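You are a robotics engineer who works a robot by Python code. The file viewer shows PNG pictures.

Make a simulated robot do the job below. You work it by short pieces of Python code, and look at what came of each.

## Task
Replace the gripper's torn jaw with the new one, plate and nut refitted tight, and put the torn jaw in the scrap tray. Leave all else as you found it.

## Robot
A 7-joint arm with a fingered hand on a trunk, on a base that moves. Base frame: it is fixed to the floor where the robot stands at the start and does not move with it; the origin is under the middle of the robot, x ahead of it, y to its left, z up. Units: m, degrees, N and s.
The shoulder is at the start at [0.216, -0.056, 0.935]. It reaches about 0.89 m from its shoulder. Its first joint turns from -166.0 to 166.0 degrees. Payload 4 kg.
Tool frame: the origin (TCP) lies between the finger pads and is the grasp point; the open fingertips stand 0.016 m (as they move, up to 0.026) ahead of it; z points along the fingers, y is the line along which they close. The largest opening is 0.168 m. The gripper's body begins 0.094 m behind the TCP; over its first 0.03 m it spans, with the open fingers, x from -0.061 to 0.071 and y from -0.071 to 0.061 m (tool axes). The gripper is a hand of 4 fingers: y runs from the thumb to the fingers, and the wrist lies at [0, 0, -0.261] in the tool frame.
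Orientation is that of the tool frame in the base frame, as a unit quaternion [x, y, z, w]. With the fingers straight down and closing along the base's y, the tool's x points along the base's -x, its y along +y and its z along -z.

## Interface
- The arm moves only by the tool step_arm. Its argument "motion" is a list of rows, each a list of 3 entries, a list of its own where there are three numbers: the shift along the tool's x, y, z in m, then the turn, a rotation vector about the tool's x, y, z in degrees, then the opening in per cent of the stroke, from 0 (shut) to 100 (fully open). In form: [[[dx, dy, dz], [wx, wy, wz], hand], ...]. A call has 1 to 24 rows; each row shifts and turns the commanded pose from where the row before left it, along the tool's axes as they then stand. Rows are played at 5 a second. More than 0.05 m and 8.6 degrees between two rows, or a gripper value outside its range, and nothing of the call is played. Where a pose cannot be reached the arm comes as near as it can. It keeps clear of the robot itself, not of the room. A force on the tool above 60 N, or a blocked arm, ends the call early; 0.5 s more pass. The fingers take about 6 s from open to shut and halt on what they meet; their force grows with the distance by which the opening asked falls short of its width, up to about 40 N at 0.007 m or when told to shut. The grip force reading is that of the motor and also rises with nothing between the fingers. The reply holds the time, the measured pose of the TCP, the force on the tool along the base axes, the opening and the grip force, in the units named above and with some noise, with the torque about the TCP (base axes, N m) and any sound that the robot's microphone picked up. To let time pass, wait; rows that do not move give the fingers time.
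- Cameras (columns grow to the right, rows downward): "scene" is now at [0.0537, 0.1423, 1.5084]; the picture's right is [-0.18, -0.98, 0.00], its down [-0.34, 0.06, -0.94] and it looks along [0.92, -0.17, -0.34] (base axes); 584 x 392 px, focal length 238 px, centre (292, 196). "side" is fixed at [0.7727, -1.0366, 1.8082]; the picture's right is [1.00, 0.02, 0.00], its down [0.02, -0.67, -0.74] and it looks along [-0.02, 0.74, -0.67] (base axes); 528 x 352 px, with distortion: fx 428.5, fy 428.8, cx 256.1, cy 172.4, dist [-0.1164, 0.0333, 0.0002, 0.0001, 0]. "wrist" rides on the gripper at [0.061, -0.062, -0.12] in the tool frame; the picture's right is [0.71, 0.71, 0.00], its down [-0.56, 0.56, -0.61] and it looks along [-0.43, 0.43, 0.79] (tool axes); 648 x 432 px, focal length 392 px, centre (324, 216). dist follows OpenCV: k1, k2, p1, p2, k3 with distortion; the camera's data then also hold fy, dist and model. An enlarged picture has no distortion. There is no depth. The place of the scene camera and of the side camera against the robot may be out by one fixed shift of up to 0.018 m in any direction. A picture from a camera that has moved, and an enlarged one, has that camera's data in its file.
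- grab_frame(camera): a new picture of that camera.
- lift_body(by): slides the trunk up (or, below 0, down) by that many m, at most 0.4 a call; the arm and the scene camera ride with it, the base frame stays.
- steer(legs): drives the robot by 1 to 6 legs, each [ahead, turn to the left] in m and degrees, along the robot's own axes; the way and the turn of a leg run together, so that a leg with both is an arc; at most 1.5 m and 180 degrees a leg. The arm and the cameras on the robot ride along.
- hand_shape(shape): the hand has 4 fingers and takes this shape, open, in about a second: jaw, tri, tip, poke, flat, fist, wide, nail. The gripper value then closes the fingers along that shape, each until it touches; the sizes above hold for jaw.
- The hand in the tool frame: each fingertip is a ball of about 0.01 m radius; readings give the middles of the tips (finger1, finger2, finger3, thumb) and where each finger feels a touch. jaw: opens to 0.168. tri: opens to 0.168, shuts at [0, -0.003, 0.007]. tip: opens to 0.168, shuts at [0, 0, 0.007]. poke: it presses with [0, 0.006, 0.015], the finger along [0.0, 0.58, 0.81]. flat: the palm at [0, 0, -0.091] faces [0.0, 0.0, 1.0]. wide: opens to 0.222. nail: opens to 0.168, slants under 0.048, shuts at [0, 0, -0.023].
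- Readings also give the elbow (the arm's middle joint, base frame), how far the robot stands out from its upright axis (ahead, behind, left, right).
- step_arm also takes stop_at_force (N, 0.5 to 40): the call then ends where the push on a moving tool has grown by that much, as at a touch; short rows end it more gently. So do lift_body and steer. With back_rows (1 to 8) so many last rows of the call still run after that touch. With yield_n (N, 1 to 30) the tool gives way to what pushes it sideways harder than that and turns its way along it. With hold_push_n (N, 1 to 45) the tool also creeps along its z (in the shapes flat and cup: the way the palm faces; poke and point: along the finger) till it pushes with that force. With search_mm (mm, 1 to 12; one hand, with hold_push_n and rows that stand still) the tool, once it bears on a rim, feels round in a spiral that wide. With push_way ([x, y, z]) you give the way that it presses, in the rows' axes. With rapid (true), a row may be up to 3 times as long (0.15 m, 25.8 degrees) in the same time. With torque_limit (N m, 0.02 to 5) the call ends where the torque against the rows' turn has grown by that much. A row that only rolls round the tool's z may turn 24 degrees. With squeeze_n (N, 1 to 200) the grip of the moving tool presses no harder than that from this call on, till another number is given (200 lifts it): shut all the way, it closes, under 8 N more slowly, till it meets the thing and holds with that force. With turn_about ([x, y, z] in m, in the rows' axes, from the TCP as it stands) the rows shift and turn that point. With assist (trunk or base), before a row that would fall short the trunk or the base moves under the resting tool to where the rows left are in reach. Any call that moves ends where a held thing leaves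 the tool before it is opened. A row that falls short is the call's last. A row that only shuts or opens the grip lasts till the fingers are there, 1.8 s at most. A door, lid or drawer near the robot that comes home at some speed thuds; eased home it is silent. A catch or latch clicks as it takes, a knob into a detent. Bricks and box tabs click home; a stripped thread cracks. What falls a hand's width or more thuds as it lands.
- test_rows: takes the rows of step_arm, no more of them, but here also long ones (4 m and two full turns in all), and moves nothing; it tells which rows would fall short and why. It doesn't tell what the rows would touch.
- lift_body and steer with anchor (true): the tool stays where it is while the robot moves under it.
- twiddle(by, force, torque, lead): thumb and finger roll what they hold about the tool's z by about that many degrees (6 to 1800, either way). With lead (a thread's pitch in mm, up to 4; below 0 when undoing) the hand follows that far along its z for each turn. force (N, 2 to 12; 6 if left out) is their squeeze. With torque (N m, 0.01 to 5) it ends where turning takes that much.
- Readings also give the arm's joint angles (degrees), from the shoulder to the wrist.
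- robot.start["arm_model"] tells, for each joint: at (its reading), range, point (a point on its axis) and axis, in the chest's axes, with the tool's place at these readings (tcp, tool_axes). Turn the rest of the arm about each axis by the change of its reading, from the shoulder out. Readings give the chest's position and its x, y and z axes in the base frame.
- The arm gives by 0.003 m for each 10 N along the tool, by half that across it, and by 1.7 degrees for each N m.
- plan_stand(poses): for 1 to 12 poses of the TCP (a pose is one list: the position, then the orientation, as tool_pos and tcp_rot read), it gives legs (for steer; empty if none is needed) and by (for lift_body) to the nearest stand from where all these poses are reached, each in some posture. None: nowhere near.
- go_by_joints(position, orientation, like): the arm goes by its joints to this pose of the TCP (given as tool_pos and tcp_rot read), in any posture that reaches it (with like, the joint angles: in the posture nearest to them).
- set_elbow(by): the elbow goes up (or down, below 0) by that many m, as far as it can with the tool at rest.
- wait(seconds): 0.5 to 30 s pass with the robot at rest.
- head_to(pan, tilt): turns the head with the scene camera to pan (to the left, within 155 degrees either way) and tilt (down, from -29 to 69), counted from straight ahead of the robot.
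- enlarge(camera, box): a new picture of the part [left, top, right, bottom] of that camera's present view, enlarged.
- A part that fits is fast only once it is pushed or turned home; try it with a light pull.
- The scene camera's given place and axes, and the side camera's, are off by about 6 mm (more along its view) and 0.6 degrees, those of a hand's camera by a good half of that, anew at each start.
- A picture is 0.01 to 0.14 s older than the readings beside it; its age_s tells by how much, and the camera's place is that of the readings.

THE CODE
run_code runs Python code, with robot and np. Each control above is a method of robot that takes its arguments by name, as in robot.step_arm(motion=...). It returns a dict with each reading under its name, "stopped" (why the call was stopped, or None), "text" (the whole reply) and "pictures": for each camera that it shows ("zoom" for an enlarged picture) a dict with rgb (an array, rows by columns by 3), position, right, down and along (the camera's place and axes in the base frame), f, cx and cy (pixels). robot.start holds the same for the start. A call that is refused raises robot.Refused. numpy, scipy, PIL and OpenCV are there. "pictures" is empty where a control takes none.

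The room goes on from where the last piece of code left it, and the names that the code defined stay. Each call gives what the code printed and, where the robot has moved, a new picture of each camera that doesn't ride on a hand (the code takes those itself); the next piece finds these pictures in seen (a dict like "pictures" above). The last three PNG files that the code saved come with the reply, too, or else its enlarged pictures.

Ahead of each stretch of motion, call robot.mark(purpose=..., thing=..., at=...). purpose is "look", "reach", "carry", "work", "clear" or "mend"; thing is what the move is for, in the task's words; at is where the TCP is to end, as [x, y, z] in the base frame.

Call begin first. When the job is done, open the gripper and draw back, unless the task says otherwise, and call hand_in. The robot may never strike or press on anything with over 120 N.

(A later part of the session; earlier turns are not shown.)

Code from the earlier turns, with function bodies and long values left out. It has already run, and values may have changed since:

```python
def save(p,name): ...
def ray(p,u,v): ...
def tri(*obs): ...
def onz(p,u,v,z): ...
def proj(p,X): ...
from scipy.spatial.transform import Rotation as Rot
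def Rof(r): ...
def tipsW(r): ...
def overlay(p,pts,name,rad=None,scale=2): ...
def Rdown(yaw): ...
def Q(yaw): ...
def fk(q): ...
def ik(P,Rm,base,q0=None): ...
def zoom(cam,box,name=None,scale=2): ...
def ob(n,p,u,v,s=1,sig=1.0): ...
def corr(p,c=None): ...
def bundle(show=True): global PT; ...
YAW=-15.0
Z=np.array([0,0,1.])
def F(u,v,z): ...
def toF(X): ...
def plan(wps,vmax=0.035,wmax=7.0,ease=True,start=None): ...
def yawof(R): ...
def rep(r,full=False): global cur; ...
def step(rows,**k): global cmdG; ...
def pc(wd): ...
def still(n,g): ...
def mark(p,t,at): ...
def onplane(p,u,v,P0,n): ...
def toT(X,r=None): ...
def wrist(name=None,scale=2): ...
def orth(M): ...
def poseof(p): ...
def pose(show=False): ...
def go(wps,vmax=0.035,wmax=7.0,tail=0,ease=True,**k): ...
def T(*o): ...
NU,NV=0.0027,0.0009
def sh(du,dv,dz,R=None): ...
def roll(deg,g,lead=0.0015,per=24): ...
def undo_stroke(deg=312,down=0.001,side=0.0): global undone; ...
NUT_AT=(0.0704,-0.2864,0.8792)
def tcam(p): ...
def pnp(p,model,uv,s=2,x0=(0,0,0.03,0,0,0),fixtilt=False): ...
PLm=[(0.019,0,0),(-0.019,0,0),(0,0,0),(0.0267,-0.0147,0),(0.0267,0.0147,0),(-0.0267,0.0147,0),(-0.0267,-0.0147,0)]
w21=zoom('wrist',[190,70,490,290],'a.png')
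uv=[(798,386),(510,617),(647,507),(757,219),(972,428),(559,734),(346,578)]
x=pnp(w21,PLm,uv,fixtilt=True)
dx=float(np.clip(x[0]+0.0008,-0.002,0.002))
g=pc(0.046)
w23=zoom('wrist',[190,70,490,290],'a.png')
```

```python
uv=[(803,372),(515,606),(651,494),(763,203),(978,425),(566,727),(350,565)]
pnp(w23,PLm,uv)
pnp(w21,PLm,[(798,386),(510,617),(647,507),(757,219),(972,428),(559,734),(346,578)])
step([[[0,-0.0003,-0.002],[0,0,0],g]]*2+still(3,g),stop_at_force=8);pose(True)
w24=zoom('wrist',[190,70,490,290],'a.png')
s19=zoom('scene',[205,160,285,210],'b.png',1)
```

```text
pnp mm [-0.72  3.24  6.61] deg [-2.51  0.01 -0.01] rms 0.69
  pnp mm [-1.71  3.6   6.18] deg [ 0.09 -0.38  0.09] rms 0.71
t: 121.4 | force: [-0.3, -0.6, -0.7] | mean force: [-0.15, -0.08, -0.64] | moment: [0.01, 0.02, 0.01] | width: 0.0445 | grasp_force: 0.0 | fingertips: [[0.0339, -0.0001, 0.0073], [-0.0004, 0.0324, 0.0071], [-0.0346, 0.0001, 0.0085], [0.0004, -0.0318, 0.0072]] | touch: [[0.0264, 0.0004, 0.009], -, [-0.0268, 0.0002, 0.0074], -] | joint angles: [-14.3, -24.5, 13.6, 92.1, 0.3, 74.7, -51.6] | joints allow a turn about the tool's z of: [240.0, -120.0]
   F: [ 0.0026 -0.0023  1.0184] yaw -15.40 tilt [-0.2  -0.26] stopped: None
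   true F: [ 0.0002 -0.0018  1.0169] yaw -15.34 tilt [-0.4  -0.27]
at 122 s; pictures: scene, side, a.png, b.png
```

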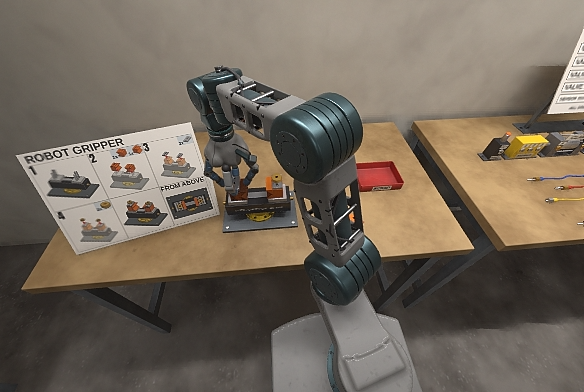

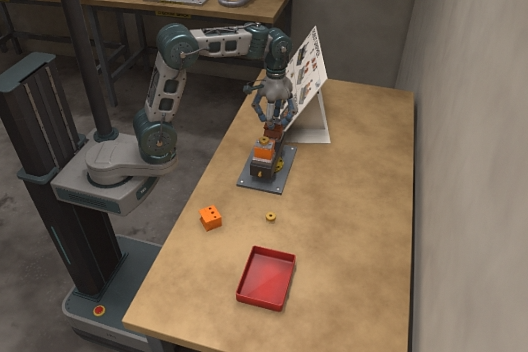

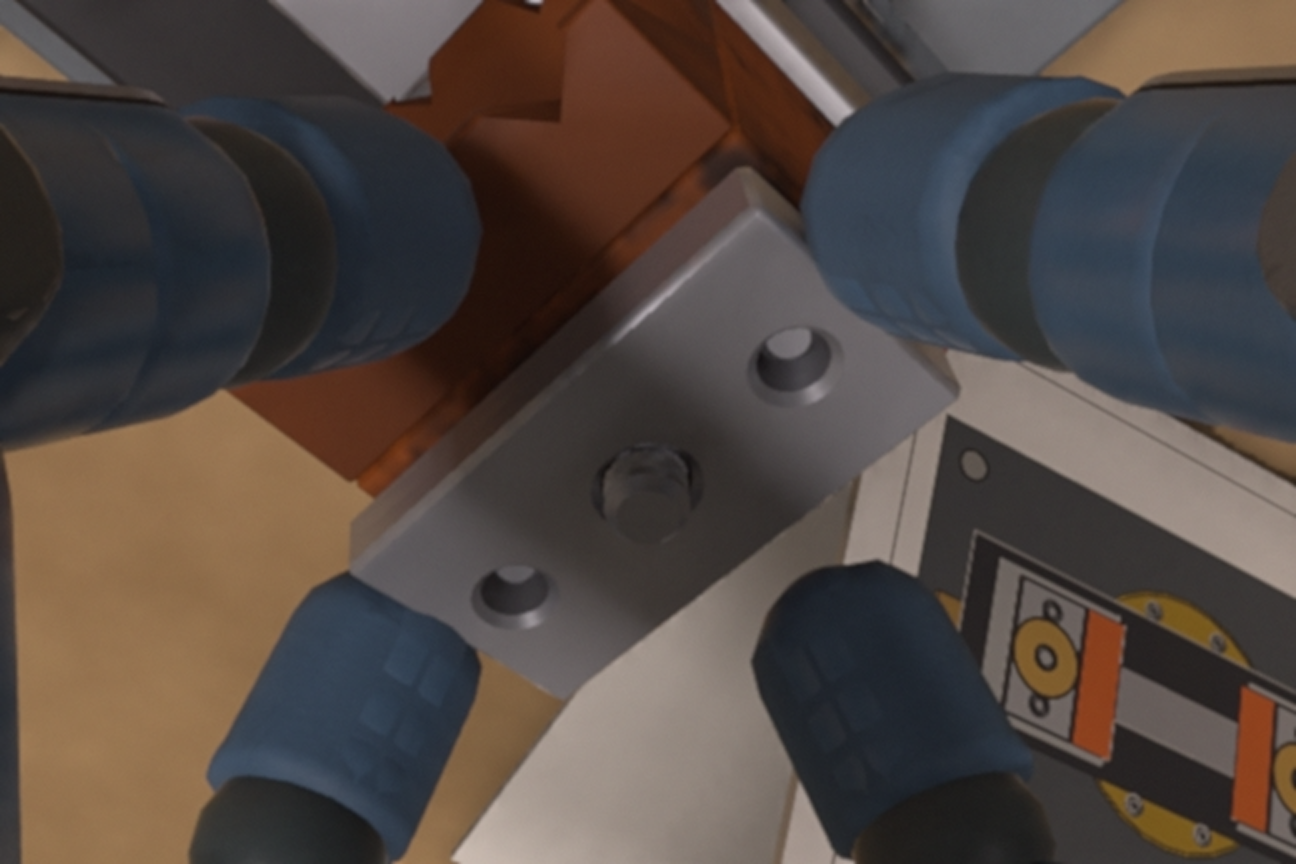

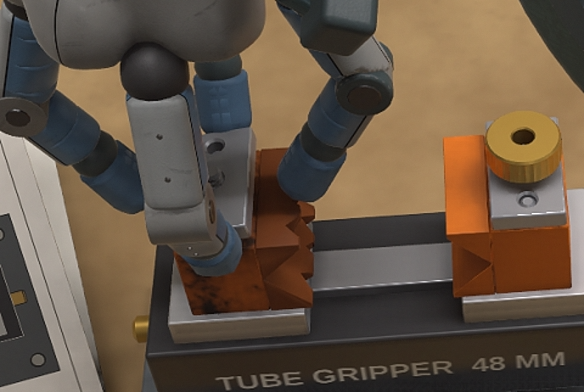

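```python
uv=[(795,366),(513,597),(647,490),(754,209),(961,395),(564,700),(350,571)]
x=pnp(w24,PLm,uv)
Rm=Rot.from_rotvec(x[3:]).as_matrix()
for n,m in dict(front_top=(0,-.015,0),front_bot=(0,-.015,.008),back_top=(0,.015,0),back_bot=(0,.015,.008)).items(): print(n,(Rm@m+x[:3]-[0,0,0.003])*1000)
```

```text
pnp mm [-1.46  3.44  9.06] deg [ 7.14 -0.08 -0.61] rms 0.68
front_top [ -1.619  -11.4464   4.1999]
front_bot [ -1.6353 -12.4409  12.1378]
back_top [-1.3039 18.3192  7.9295]
back_bot [-1.3201 17.3247 15.8674]
at 122 s; pictures: none, as the robot has not moved
```

```python
step([[[0,0,0],[4,0,0],g]]*2+still(3,0),turn_about=[0,0,0.008],squeeze_n=12);pose(True)
w25=zoom('wrist',[190,70,490,290],'a.png')
s20=zoom('scene',[205,160,285,210],'b.png',1)
```

```text
t: 124.4 | force: [-0.6, 2.5, 6.9] | mean force: [0.07, 1.72, 5.07] | moment: [0.01, -0.03, -0.01] | width: 0.0282 | grasp_force: 5.0 | fingertips: [[0.0264, 0.0003, 0.0049], [-0.0003, 0.0228, 0.0053], [-0.0265, -0.0008, 0.0049], [0.0005, -0.0133, 0.0038]] | touch: [[0.0261, 0.0025, 0.0138], [0.0, 0.0167, 0.0111], [-0.0269, 0.0, 0.0131], [0.0062, -0.0135, 0.0154]] | joint angles: [-19.2, -27.8, 20.3, 83.5, 34.9, 80.7, -77.3] | joints allow a turn about the tool's z of: [310.0, -90.0]
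   F: [ 0.0027 -0.0015  1.0195] yaw -15.31 tilt [-0.22 -8.09] stopped: None
   true F: [ 0.0007 -0.0007  1.0209] yaw -15.27 tilt [-0.32 -8.12]
at 124 s; pictures: scene, side, a.png, b.png
```

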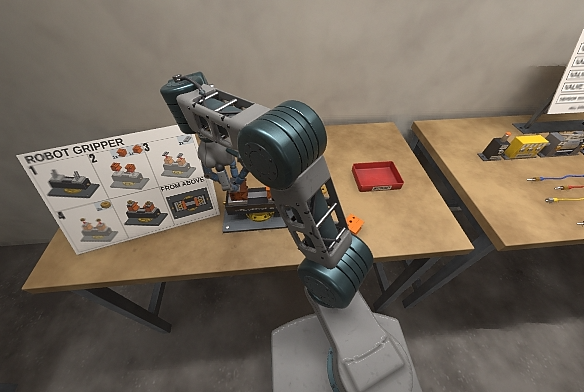

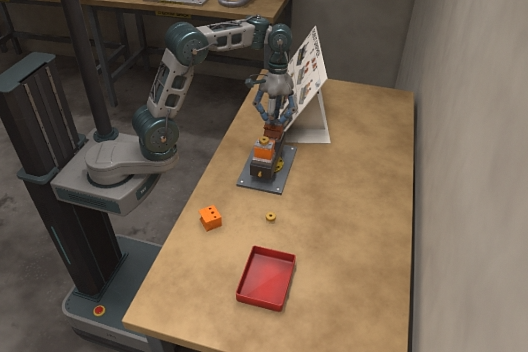

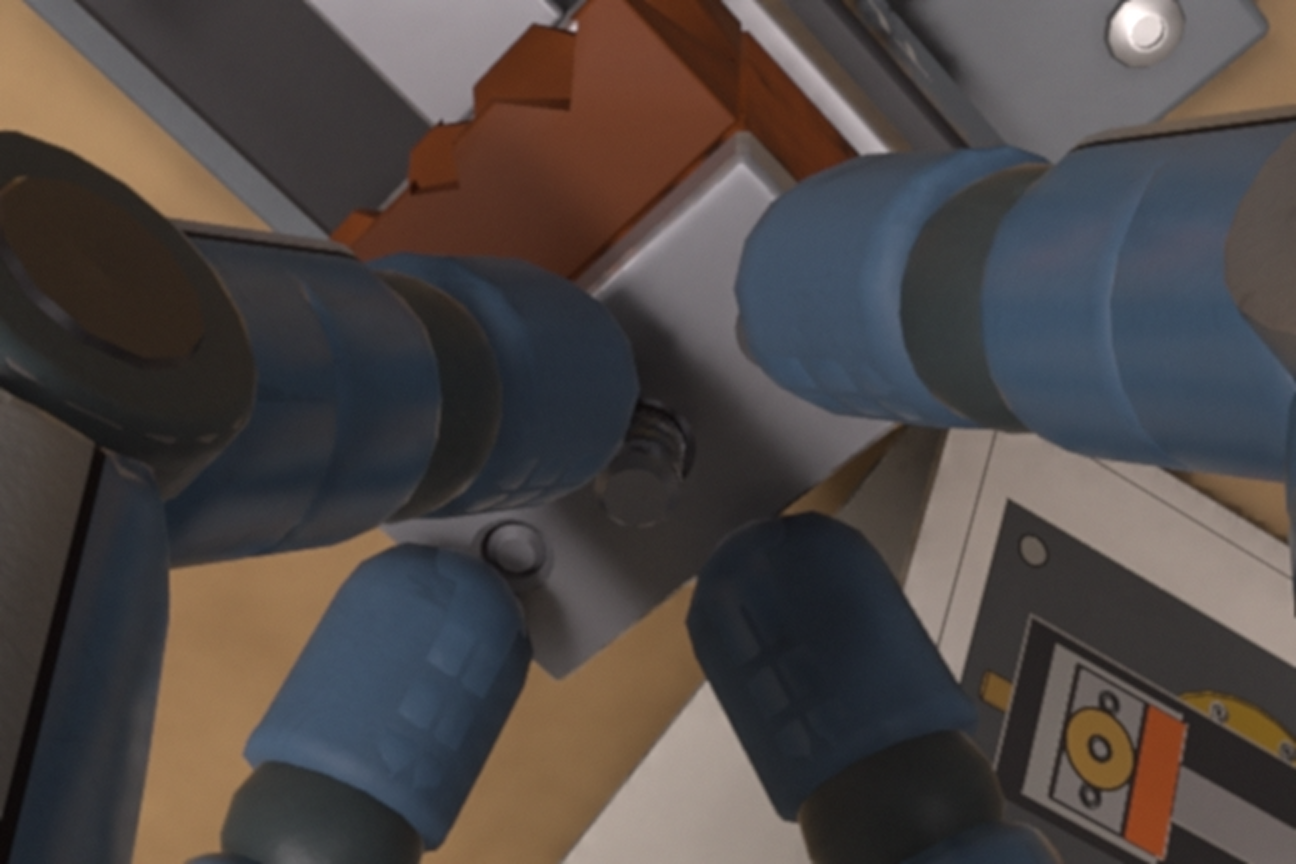

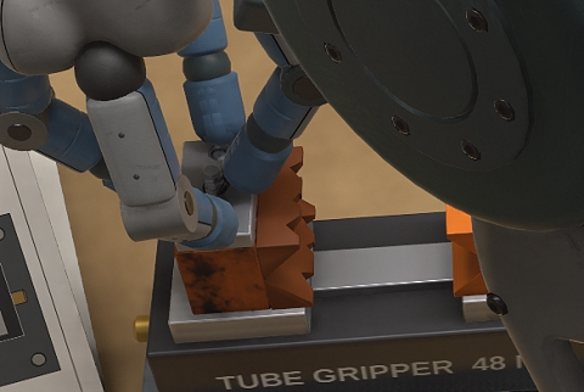

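```python
mark('mend','plate',F(NU,NV,1.0102))
g=pc(0.066)
Y2=75.0
step(still(1,pc(0.056)))
go([(F(NU,NV,1.028),Rdown(YAW+3),g),(F(NU,NV,1.028),Rdown(Y2),g),(F(NU,NV,1.018),Rdown(Y2),g)],vmax=0.01,wmax=8.4,tail=1,ease=False)
w26=zoom('wrist',[190,70,490,290],'a.png')
s21=zoom('scene',[205,160,285,210],'b.png',1)
```

```text
t: 126.3 | force: [0.0, 0.7, -0.5] | mean force: [0.21, 0.49, 1.09] | moment: [0.01, 0.03, 0.0] | width: 0.0553 | grasp_force: 0.1 | fingertips: [[0.0363, 0.0001, 0.0072], [-0.0001, 0.037, 0.0072], [-0.0377, 0.0008, 0.0069], [0.0004, -0.0373, 0.0076]] | joint angles: [-19.8, -27.5, 20.7, 82.9, 36.6, 81.0, -78.7] | joints allow a turn about the tool's z of: [310.0, -90.0]
   F: [ 0.003 -0.001  1.02 ] yaw -15.53 tilt [-0.57 -8.25] stopped: None
t: 129.3 | force: [-1.0, -0.3, 0.2] | moment: [0.0, -0.02, 0.0] | width: 0.0648 | grasp_force: 0.1 | fingertips: [[0.0414, -0.0006, 0.007], [-0.0009, 0.0419, 0.0068], [-0.0433, -0.0005, 0.0064], [0.0001, -0.0424, 0.0067]] | joint angles: [-1.0, -42.5, 18.8, 85.4, 0.9, 76.0, -137.8] | joints allow a turn about the tool's z of: [330.0, -110.0]
   F: [ 0.0044 -0.0005  1.0148] yaw 74.89 tilt [ 0.11 -0.23] stopped: None
   true F: [ 0.005  -0.0011  1.0154] yaw 75.07 tilt [ 0.16 -0.17]
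at 129 s; pictures: scene, side, a.png, b.png
```

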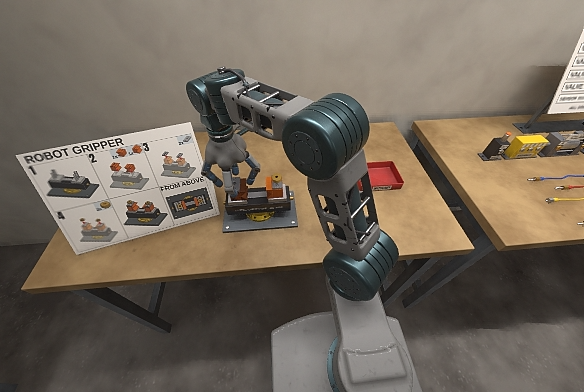

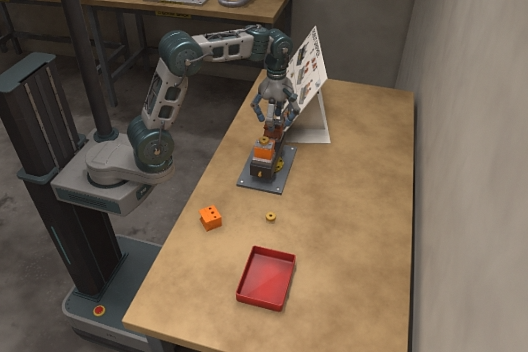

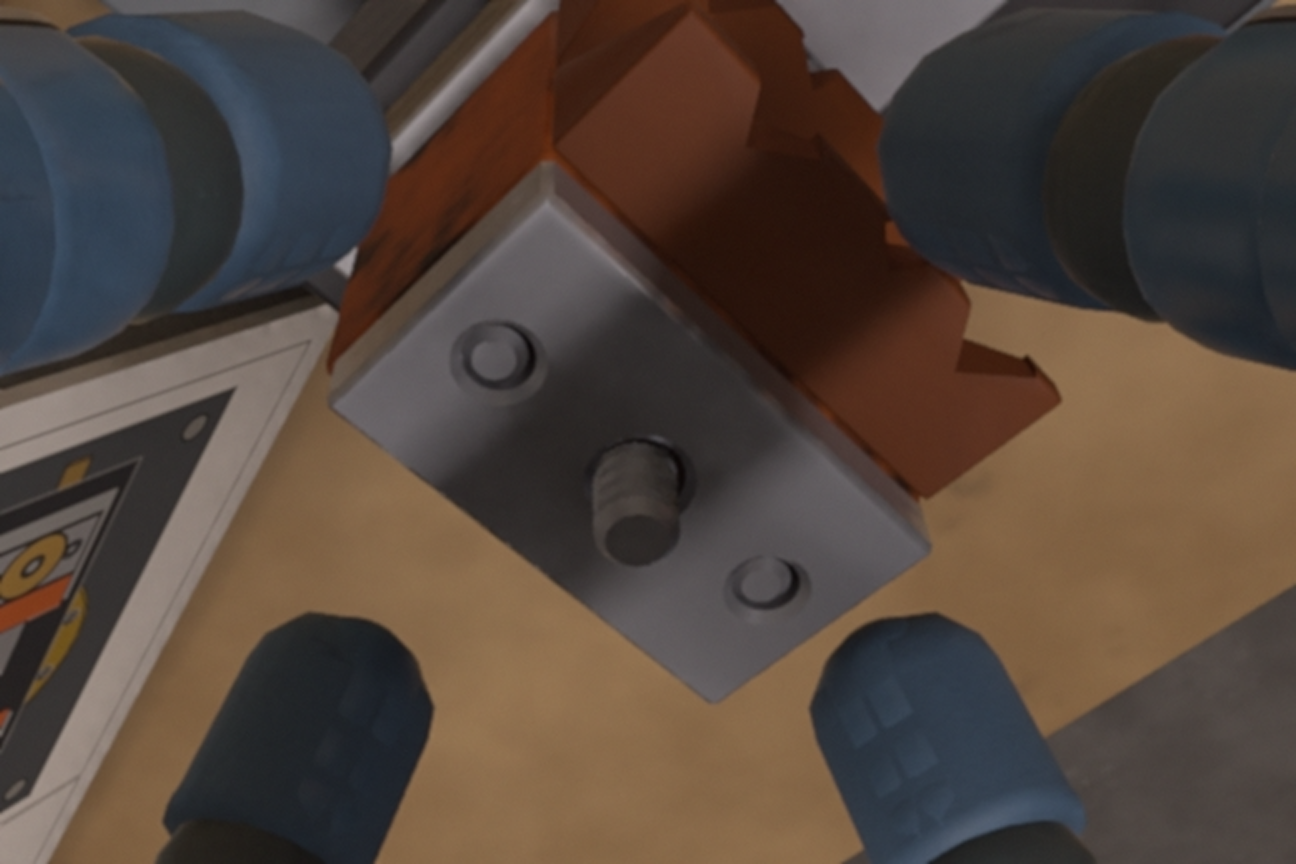

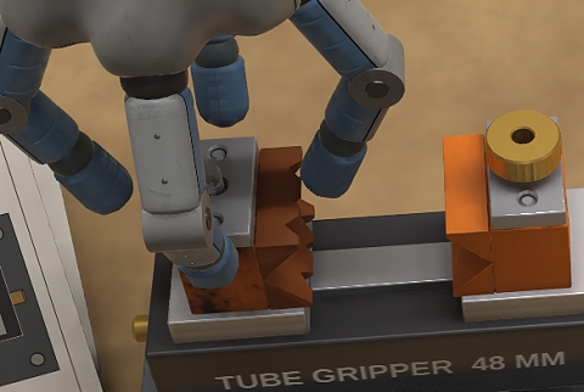

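```python
PL2=[(0,-0.019,0),(0,0.019,0),(0,0,0),(0.0147,-0.0267,0),(-0.0147,-0.0267,0),(-0.0147,0.0267,0),(0.0147,0.0267,0)]
x=pnp(w26,PL2,[(498,363),(768,588),(640,478),(549,197),(329,406),(714,705),(933,549)],fixtilt=True)
BIAS=np.array([-0.0008,0.0003,0.003])
d=x[:3]-BIAS-[-0.0005,0,0.0022];print(d)
g=pc(0.041)
step([[[float(a) for a in d],[0,0,0],pc(0.066)]]+still(3,g),squeeze_n=14);pose(True)
w27=zoom('wrist',[190,70,490,290],'a.png')
s22=zoom('scene',[205,160,285,210],'b.png',1)
```

```text
pnp mm [-2.13  3.42 10.87] deg [ 0.   -0.    0.02] rms 0.80
[-0.0008  0.0031  0.0057]
t: 130.8 | force: [1.2, -3.6, 0.2] | mean force: [0.22, -3.16, 0.55] | moment: [-0.15, 0.01, -0.03] | width: 0.0504 | grasp_force: 12.9 | fingertips: [[0.0354, -0.0002, 0.0056], [-0.0001, 0.0327, 0.0061], [-0.0249, 0.0006, 0.003], [0.0004, -0.0346, 0.0067]] | touch: [[0.0303, -0.0002, 0.011], [0.0001, 0.0255, 0.0056], [-0.0168, -0.0003, 0.0029], [0.0004, -0.0279, 0.0066]] | joint angles: [-0.8, -43.2, 18.4, 86.9, 1.3, 74.8, -137.4] | joints allow a turn about the tool's z of: [330.0, -40.0]
   F: [ 0.002  -0.0011  1.0108] yaw 74.73 tilt [ 0.13 -0.39] stopped: None
   true F: [ 0.0021 -0.0011  1.0097] yaw 74.84 tilt [ 0.15 -0.32]
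at 131 s; pictures: scene, side, a.png, b.png
```

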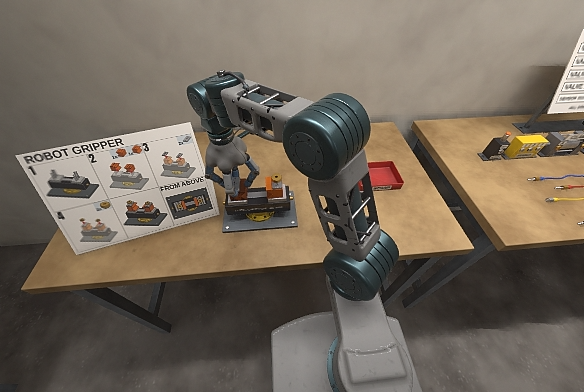

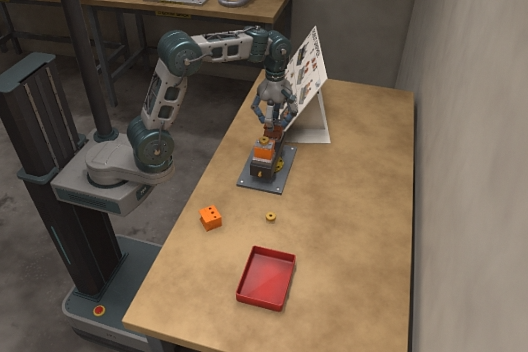

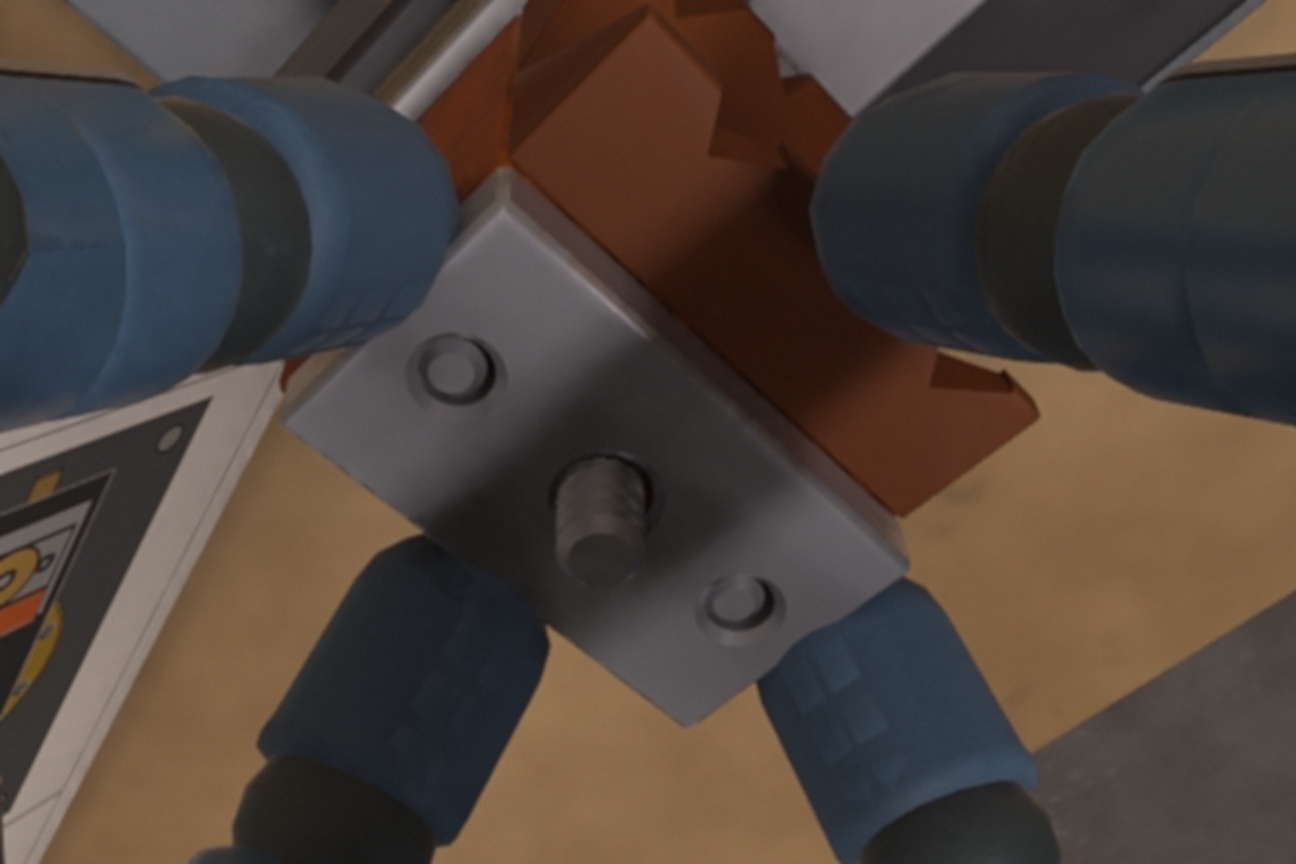

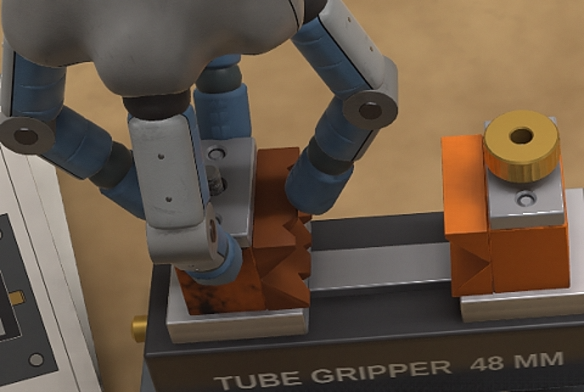

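```python
mark('carry','plate',F(NUT_AT[0],NUT_AT[1],0.89))
step([[[0,0,-0.003],[0,0,0],g]]*3+still(3,g),stop_at_force=10);pose(True)
w28=zoom('wrist',[190,70,490,290],'a.png')
s23=zoom('scene',[205,160,285,210],'b.png',1)
```

```text
t: 132.1 | force: [-0.9, -0.8, -0.4] | mean force: [-0.02, -1.1, -1.53] | moment: [-0.01, 0.0, 0.02] | width: 0.0488 | grasp_force: 14.6 | fingertips: [[0.0208, -0.0001, 0.0022], [-0.0001, 0.0327, 0.0061], [-0.0237, 0.0008, 0.0034], [0.0002, -0.034, 0.0059]] | touch: [[0.0134, -0.0002, 0.0036], [-0.0001, 0.0276, 0.0051], [-0.0166, -0.0007, 0.0031], [0.0001, -0.0277, 0.0057]] | joint angles: [-1.2, -42.7, 18.1, 85.6, 0.9, 76.4, -137.4] | joints allow a turn about the tool's z of: [330.0, -110.0]
   F: [ 0.0015 -0.0004  1.0182] yaw 74.89 tilt [ 0.11 -0.23] stopped: None
   true F: [ 0.0003 -0.0002  1.0185] yaw 74.98 tilt [ 0.17 -0.27]
at 132 s; pictures: scene, side, a.png, b.png
```

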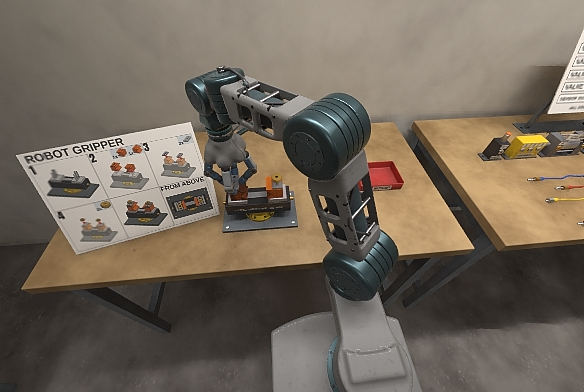

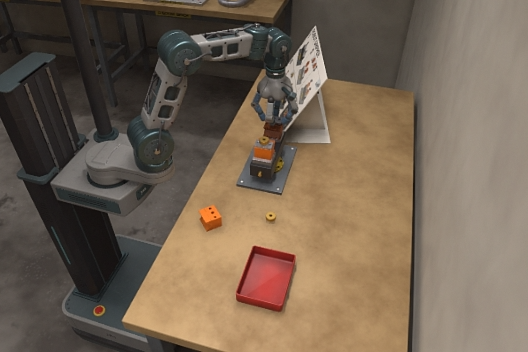

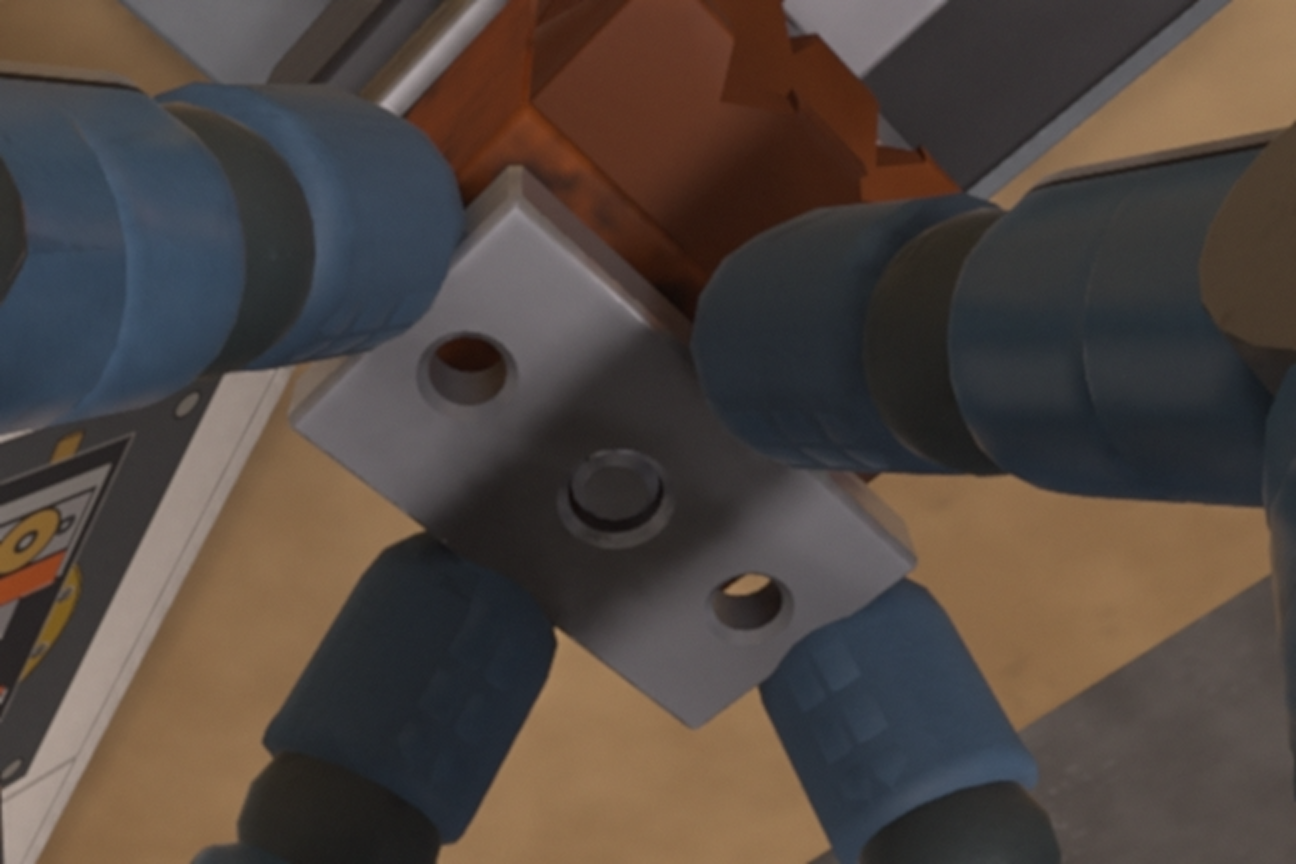

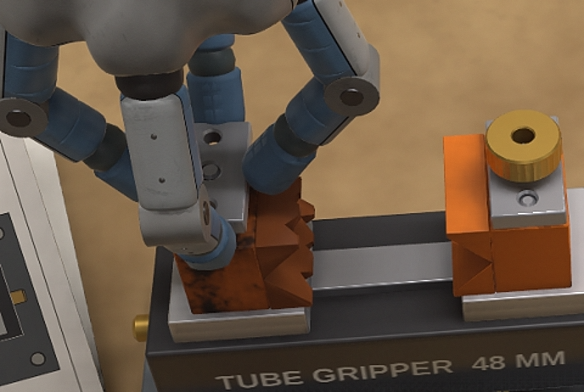

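```python
xp=pnp(w28,PL2,[(467,374),(750,607),(617,499),(520,202),(289,424),(694,729),(919,562)])
YP=35.0
off=xp[:3]-BIAS;off[2]=0
tgt=F(NUT_AT[0],NUT_AT[1],0)-Rdown(YP)@off
r=step([[[0,0,-0.006],[0,0,0],g]]*2,stop_at_force=6)
assert r['stopped'] is None and r['grasp_force']>8
go([(F(NU,NV-0.01,1.07),Rdown(Y2-3),g),(F(0.05,-0.20,1.07),Rdown(50),g),(F(0.07,-0.275,1.02),Rdown(40),g),(tgt+0.93*Z,Rdown(YP),g),(tgt+0.903*Z,Rdown(YP),g)],vmax=0.03,tail=1)
w29=zoom('wrist',[190,70,490,290],'a.png')
s24=zoom('scene',[300,165,360,205],'b.png')
z26=zoom('side',[240,190,300,230],'c.png')
```

```text
pnp mm [-2.01 -0.02  4.42] deg [ 1.61 -2.76  0.63] rms 0.52
t: 133.0 | force: [-0.1, 0.0, -1.5] | moment: [-0.02, -0.01, -0.02] | width: 0.0488 | grasp_force: 14.2 | fingertips: [[0.0208, -0.0001, 0.0022], [-0.0001, 0.0327, 0.0061], [-0.0237, 0.0008, 0.0034], [0.0002, -0.034, 0.0059]] | touch: [[0.0144, 0.0006, 0.0034], [0.0, 0.0268, 0.006], [-0.0156, 0.0, 0.0026], [-0.0002, -0.027, 0.006]] | joint angles: [-1.7, -42.2, 17.6, 84.0, 1.0, 78.4, -137.5] | joints allow a turn about the tool's z of: [330.0, -110.0]
   F: [0.0001 0.0003 1.0306] yaw 74.89 tilt [ 0.11 -0.23] stopped: None
t: 136.8 | force: [0.1, -0.3, -0.5] | moment: [-0.01, -0.02, 0.03] | width: 0.049 | grasp_force: 13.9 | fingertips: [[0.0208, -0.0001, 0.0022], [-0.0001, 0.0327, 0.0061], [-0.0234, -0.0002, 0.0032], [0.0002, -0.034, 0.0059]] | touch: [[0.0137, 0.0, 0.0026], [-0.0001, 0.0271, 0.006], [-0.0163, -0.0002, 0.0033], [0.0, -0.0275, 0.0061]] | joint angles: [22.7, -31.6, 20.6, 105.5, -0.1, 54.2, -131.4] | joints allow a turn about the tool's z of: [320.0, -40.0]
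   F: [ 0.0676 -0.2866  0.9066] yaw 35.02 tilt [-0.38  0.17] stopped: None
   true F: [ 0.0673 -0.2865  0.9083] yaw 35.10 tilt [-0.33 -0.11]
at 137 s; pictures: scene, side, a.png, b.png, c.png
```

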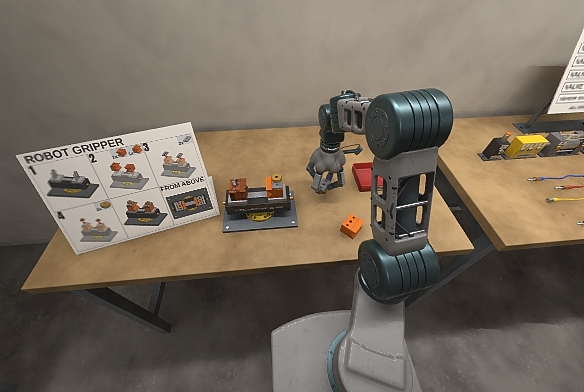

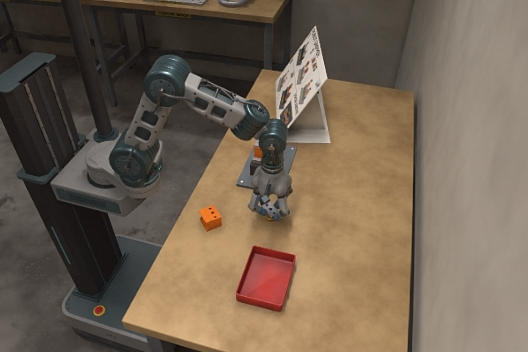

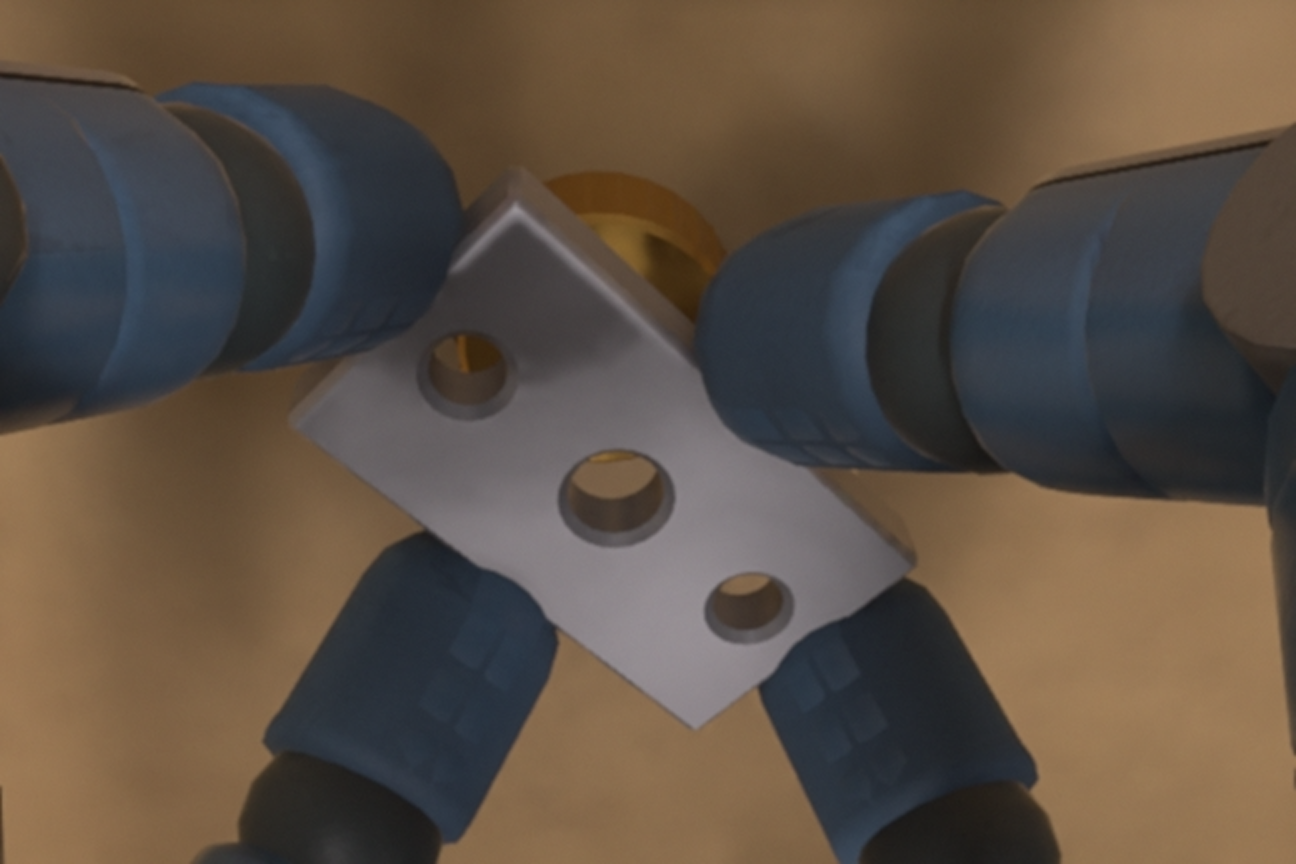

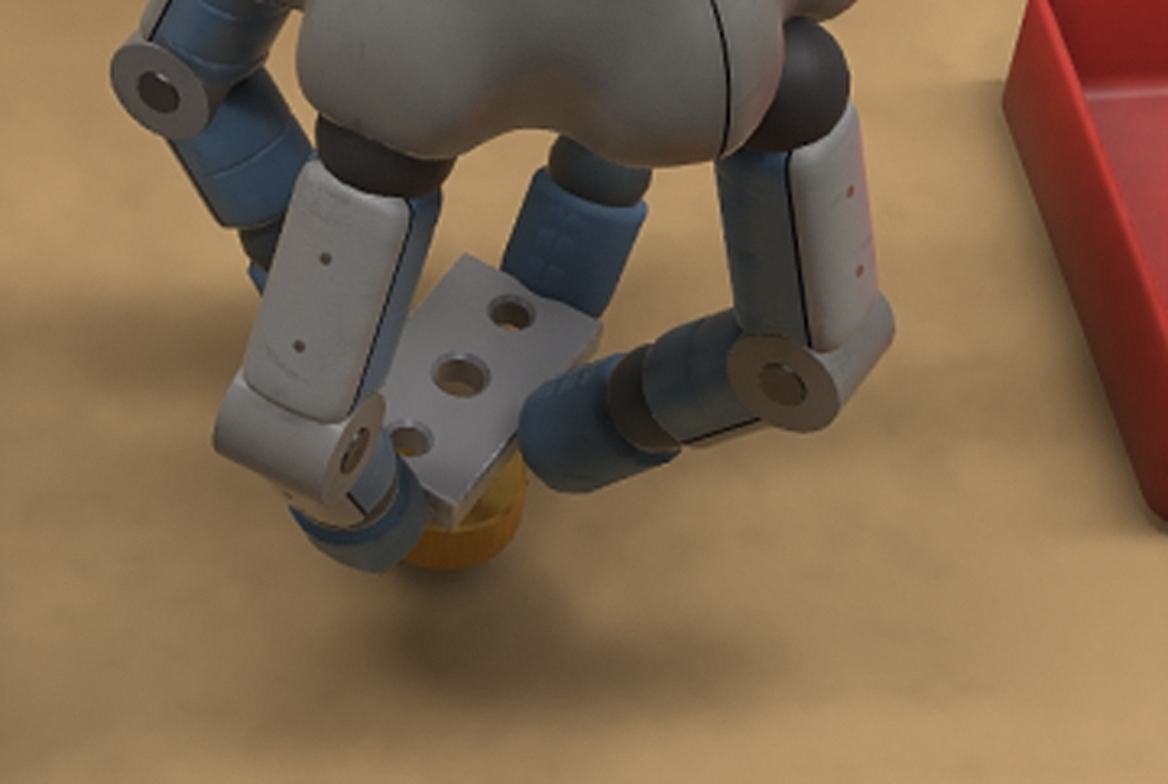

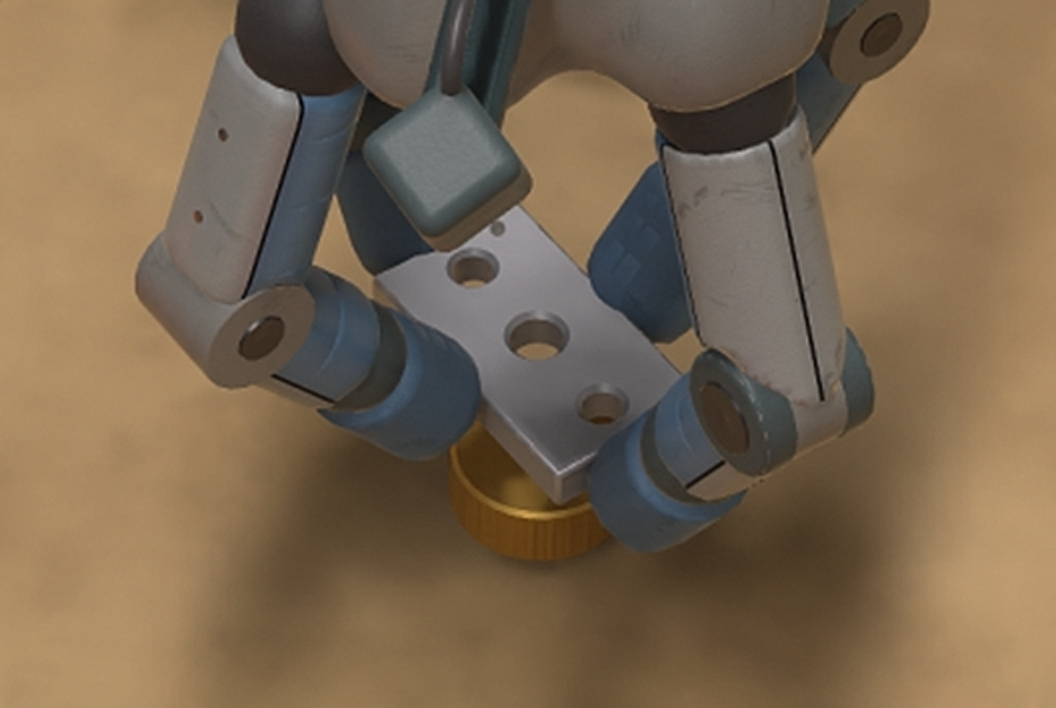

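```python
c=tcam(w29)
a=onz(c,603/2,212/2,0.0322);b=onz(c,606/2,462/2,0.0322);l=onz(c,465/2,352/2,0.0322);print(a,b,np.linalg.norm(a-b),(a+b)/2,np.linalg.norm(l-(a+b)/2))
d=np.clip((a+b)/2-xp[:3],-0.002,0.002);print(d)
r=step([[[float(d[0]),float(d[1]),0.007],[0,0,0],g],[[0,0,0.007],[0,0,0],g]]+[[[0,0,0.0012],[0,0,0],g]]*8,stop_at_force=2.5);pose(True)
w30=zoom('wrist',[190,70,490,290],'a.png',1)
z27=zoom('side',[240,190,300,230],'c.png',1)
```

```text
[ 0.0081 -0.0119  0.0322] [-0.013   0.0097  0.0322] 0.03022380335872153 [-0.0025 -0.0011  0.0322] 0.014982452002000787
[-0.0005 -0.0011  0.002 ]
t: 138.9 | force: [0.3, 0.2, 0.9] | moment: [-0.04, 0.02, -0.01] | width: 0.0488 | grasp_force: 14.2 | fingertips: [[0.0208, -0.0001, 0.0022], [-0.0001, 0.0327, 0.0061], [-0.0234, -0.0002, 0.0032], [0.0002, -0.034, 0.0059]] | touch: [[0.0137, 0.0, 0.0031], [0.0001, 0.0265, 0.0063], [-0.0154, 0.0003, 0.0037], [-0.0004, -0.0273, 0.0066]] | joint angles: [22.8, -31.7, 22.9, 106.4, -0.1, 51.0, -131.6] | joints allow a turn about the tool's z of: [320.0, -40.0] | stopped in row 7: the force on the tool changed by as much as was asked; the commanded pose now lies on the row's line, as far along as the tool got
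   F: [ 0.0684 -0.2873  0.8872] yaw 35.02 tilt [-0.38  0.17] stopped: stopped in row 7: the force on the tool changed by as much as was asked; the commanded pose now lies on the row's line, as far along as the tool got
   true F: [ 0.0684 -0.2893  0.8874] yaw 35.08 tilt [-0.32 -0.06]
at 139 s; pictures: scene, side, a.png, c.png
```

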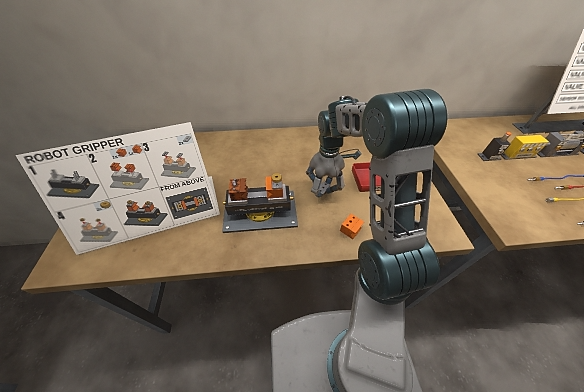

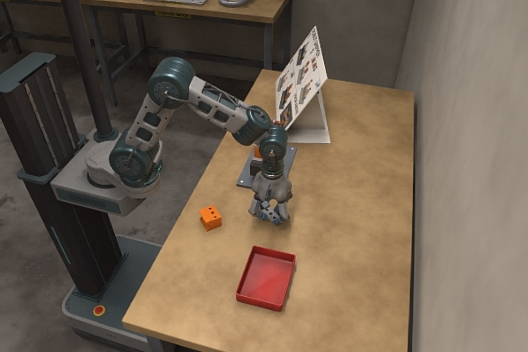

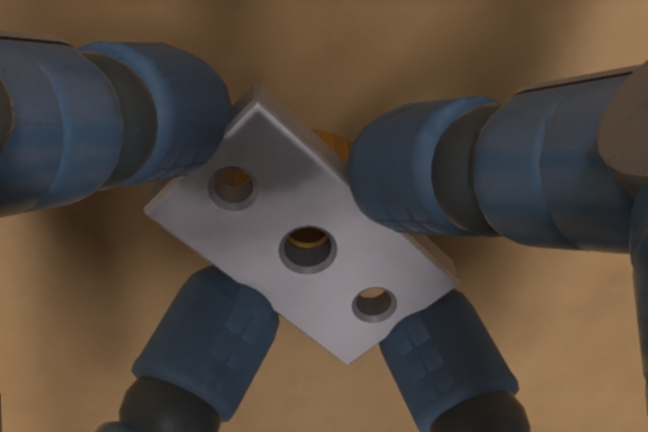

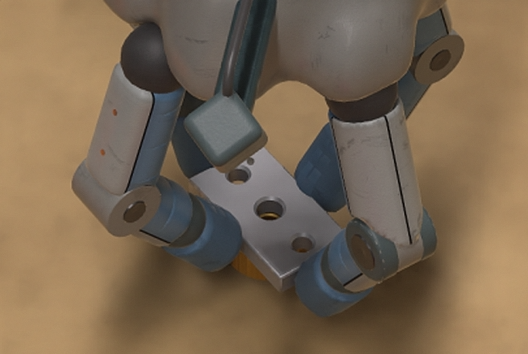

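```python
PL_AT=(0.0684,-0.2880,0.8873)
mark('clear','plate',F(PL_AT[0],PL_AT[1],0.93))
step(still(1,pc(0.064)))
w31=zoom('wrist',[190,70,490,290],'c.png',1)
mark('reach','torn jaw',F(NU,-0.0045,0.9975))
g=pc(0.068)
go([(F(PL_AT[0],PL_AT[1],0.92),Rdown(YP),pc(0.064)),(F(0.06,-0.275,1.02),Rdown(45),g),(F(0.045,-0.21,1.068),Rdown(55),g),(F(NU,-0.035,1.065),Rdown(Y2),g),(F(NU,-0.0045,1.04),Rdown(Y2),g),(F(NU,-0.0045,1.02),Rdown(Y2),g)],vmax=0.035,tail=2)
w32=zoom('wrist',[190,40,490,260],'a.png')
s25=zoom('scene',[300,165,360,205],'b.png',1)
```

```text
t: 140.2 | force: [0.6, -0.1, 0.9] | mean force: [0.06, 0.1, 0.43] | moment: [0.0, 0.0, -0.01] | width: 0.0651 | grasp_force: 0.0 | fingertips: [[0.0411, -0.0008, 0.0061], [-0.0003, 0.041, 0.0052], [-0.0407, 0.0009, 0.0053], [0.0006, -0.0424, 0.0061]] | joint angles: [22.8, -31.7, 22.9, 106.4, -0.1, 51.0, -131.5] | joints allow a turn about the tool's z of: [320.0, -40.0]
   F: [ 0.0684 -0.2873  0.8871] yaw 35.02 tilt [-0.38  0.17] stopped: None
t: 143.7 | force: [-0.2, -0.4, 0.2] | mean force: [0.12, 0.14, -0.66] | moment: [0.0, -0.01, -0.03] | width: 0.0687 | grasp_force: 0.1 | fingertips: [[0.0431, -0.0007, 0.005], [-0.0004, 0.0432, 0.0062], [-0.0434, -0.0002, 0.0068], [0.0002, -0.0426, 0.0056]] | joint angles: [-0.9, -42.4, 17.2, 86.5, 0.4, 76.2, -137.4] | joints allow a turn about the tool's z of: [330.0, -110.0]
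   F: [ 0.0018 -0.0045  1.0198] yaw 74.79 tilt [ 0.25 -0.05] stopped: None
   true F: [ 0.0015 -0.0045  1.0213] yaw 74.86 tilt [ 0.15 -0.09]
at 144 s; pictures: scene, side, c.png, a.png, b.png
```

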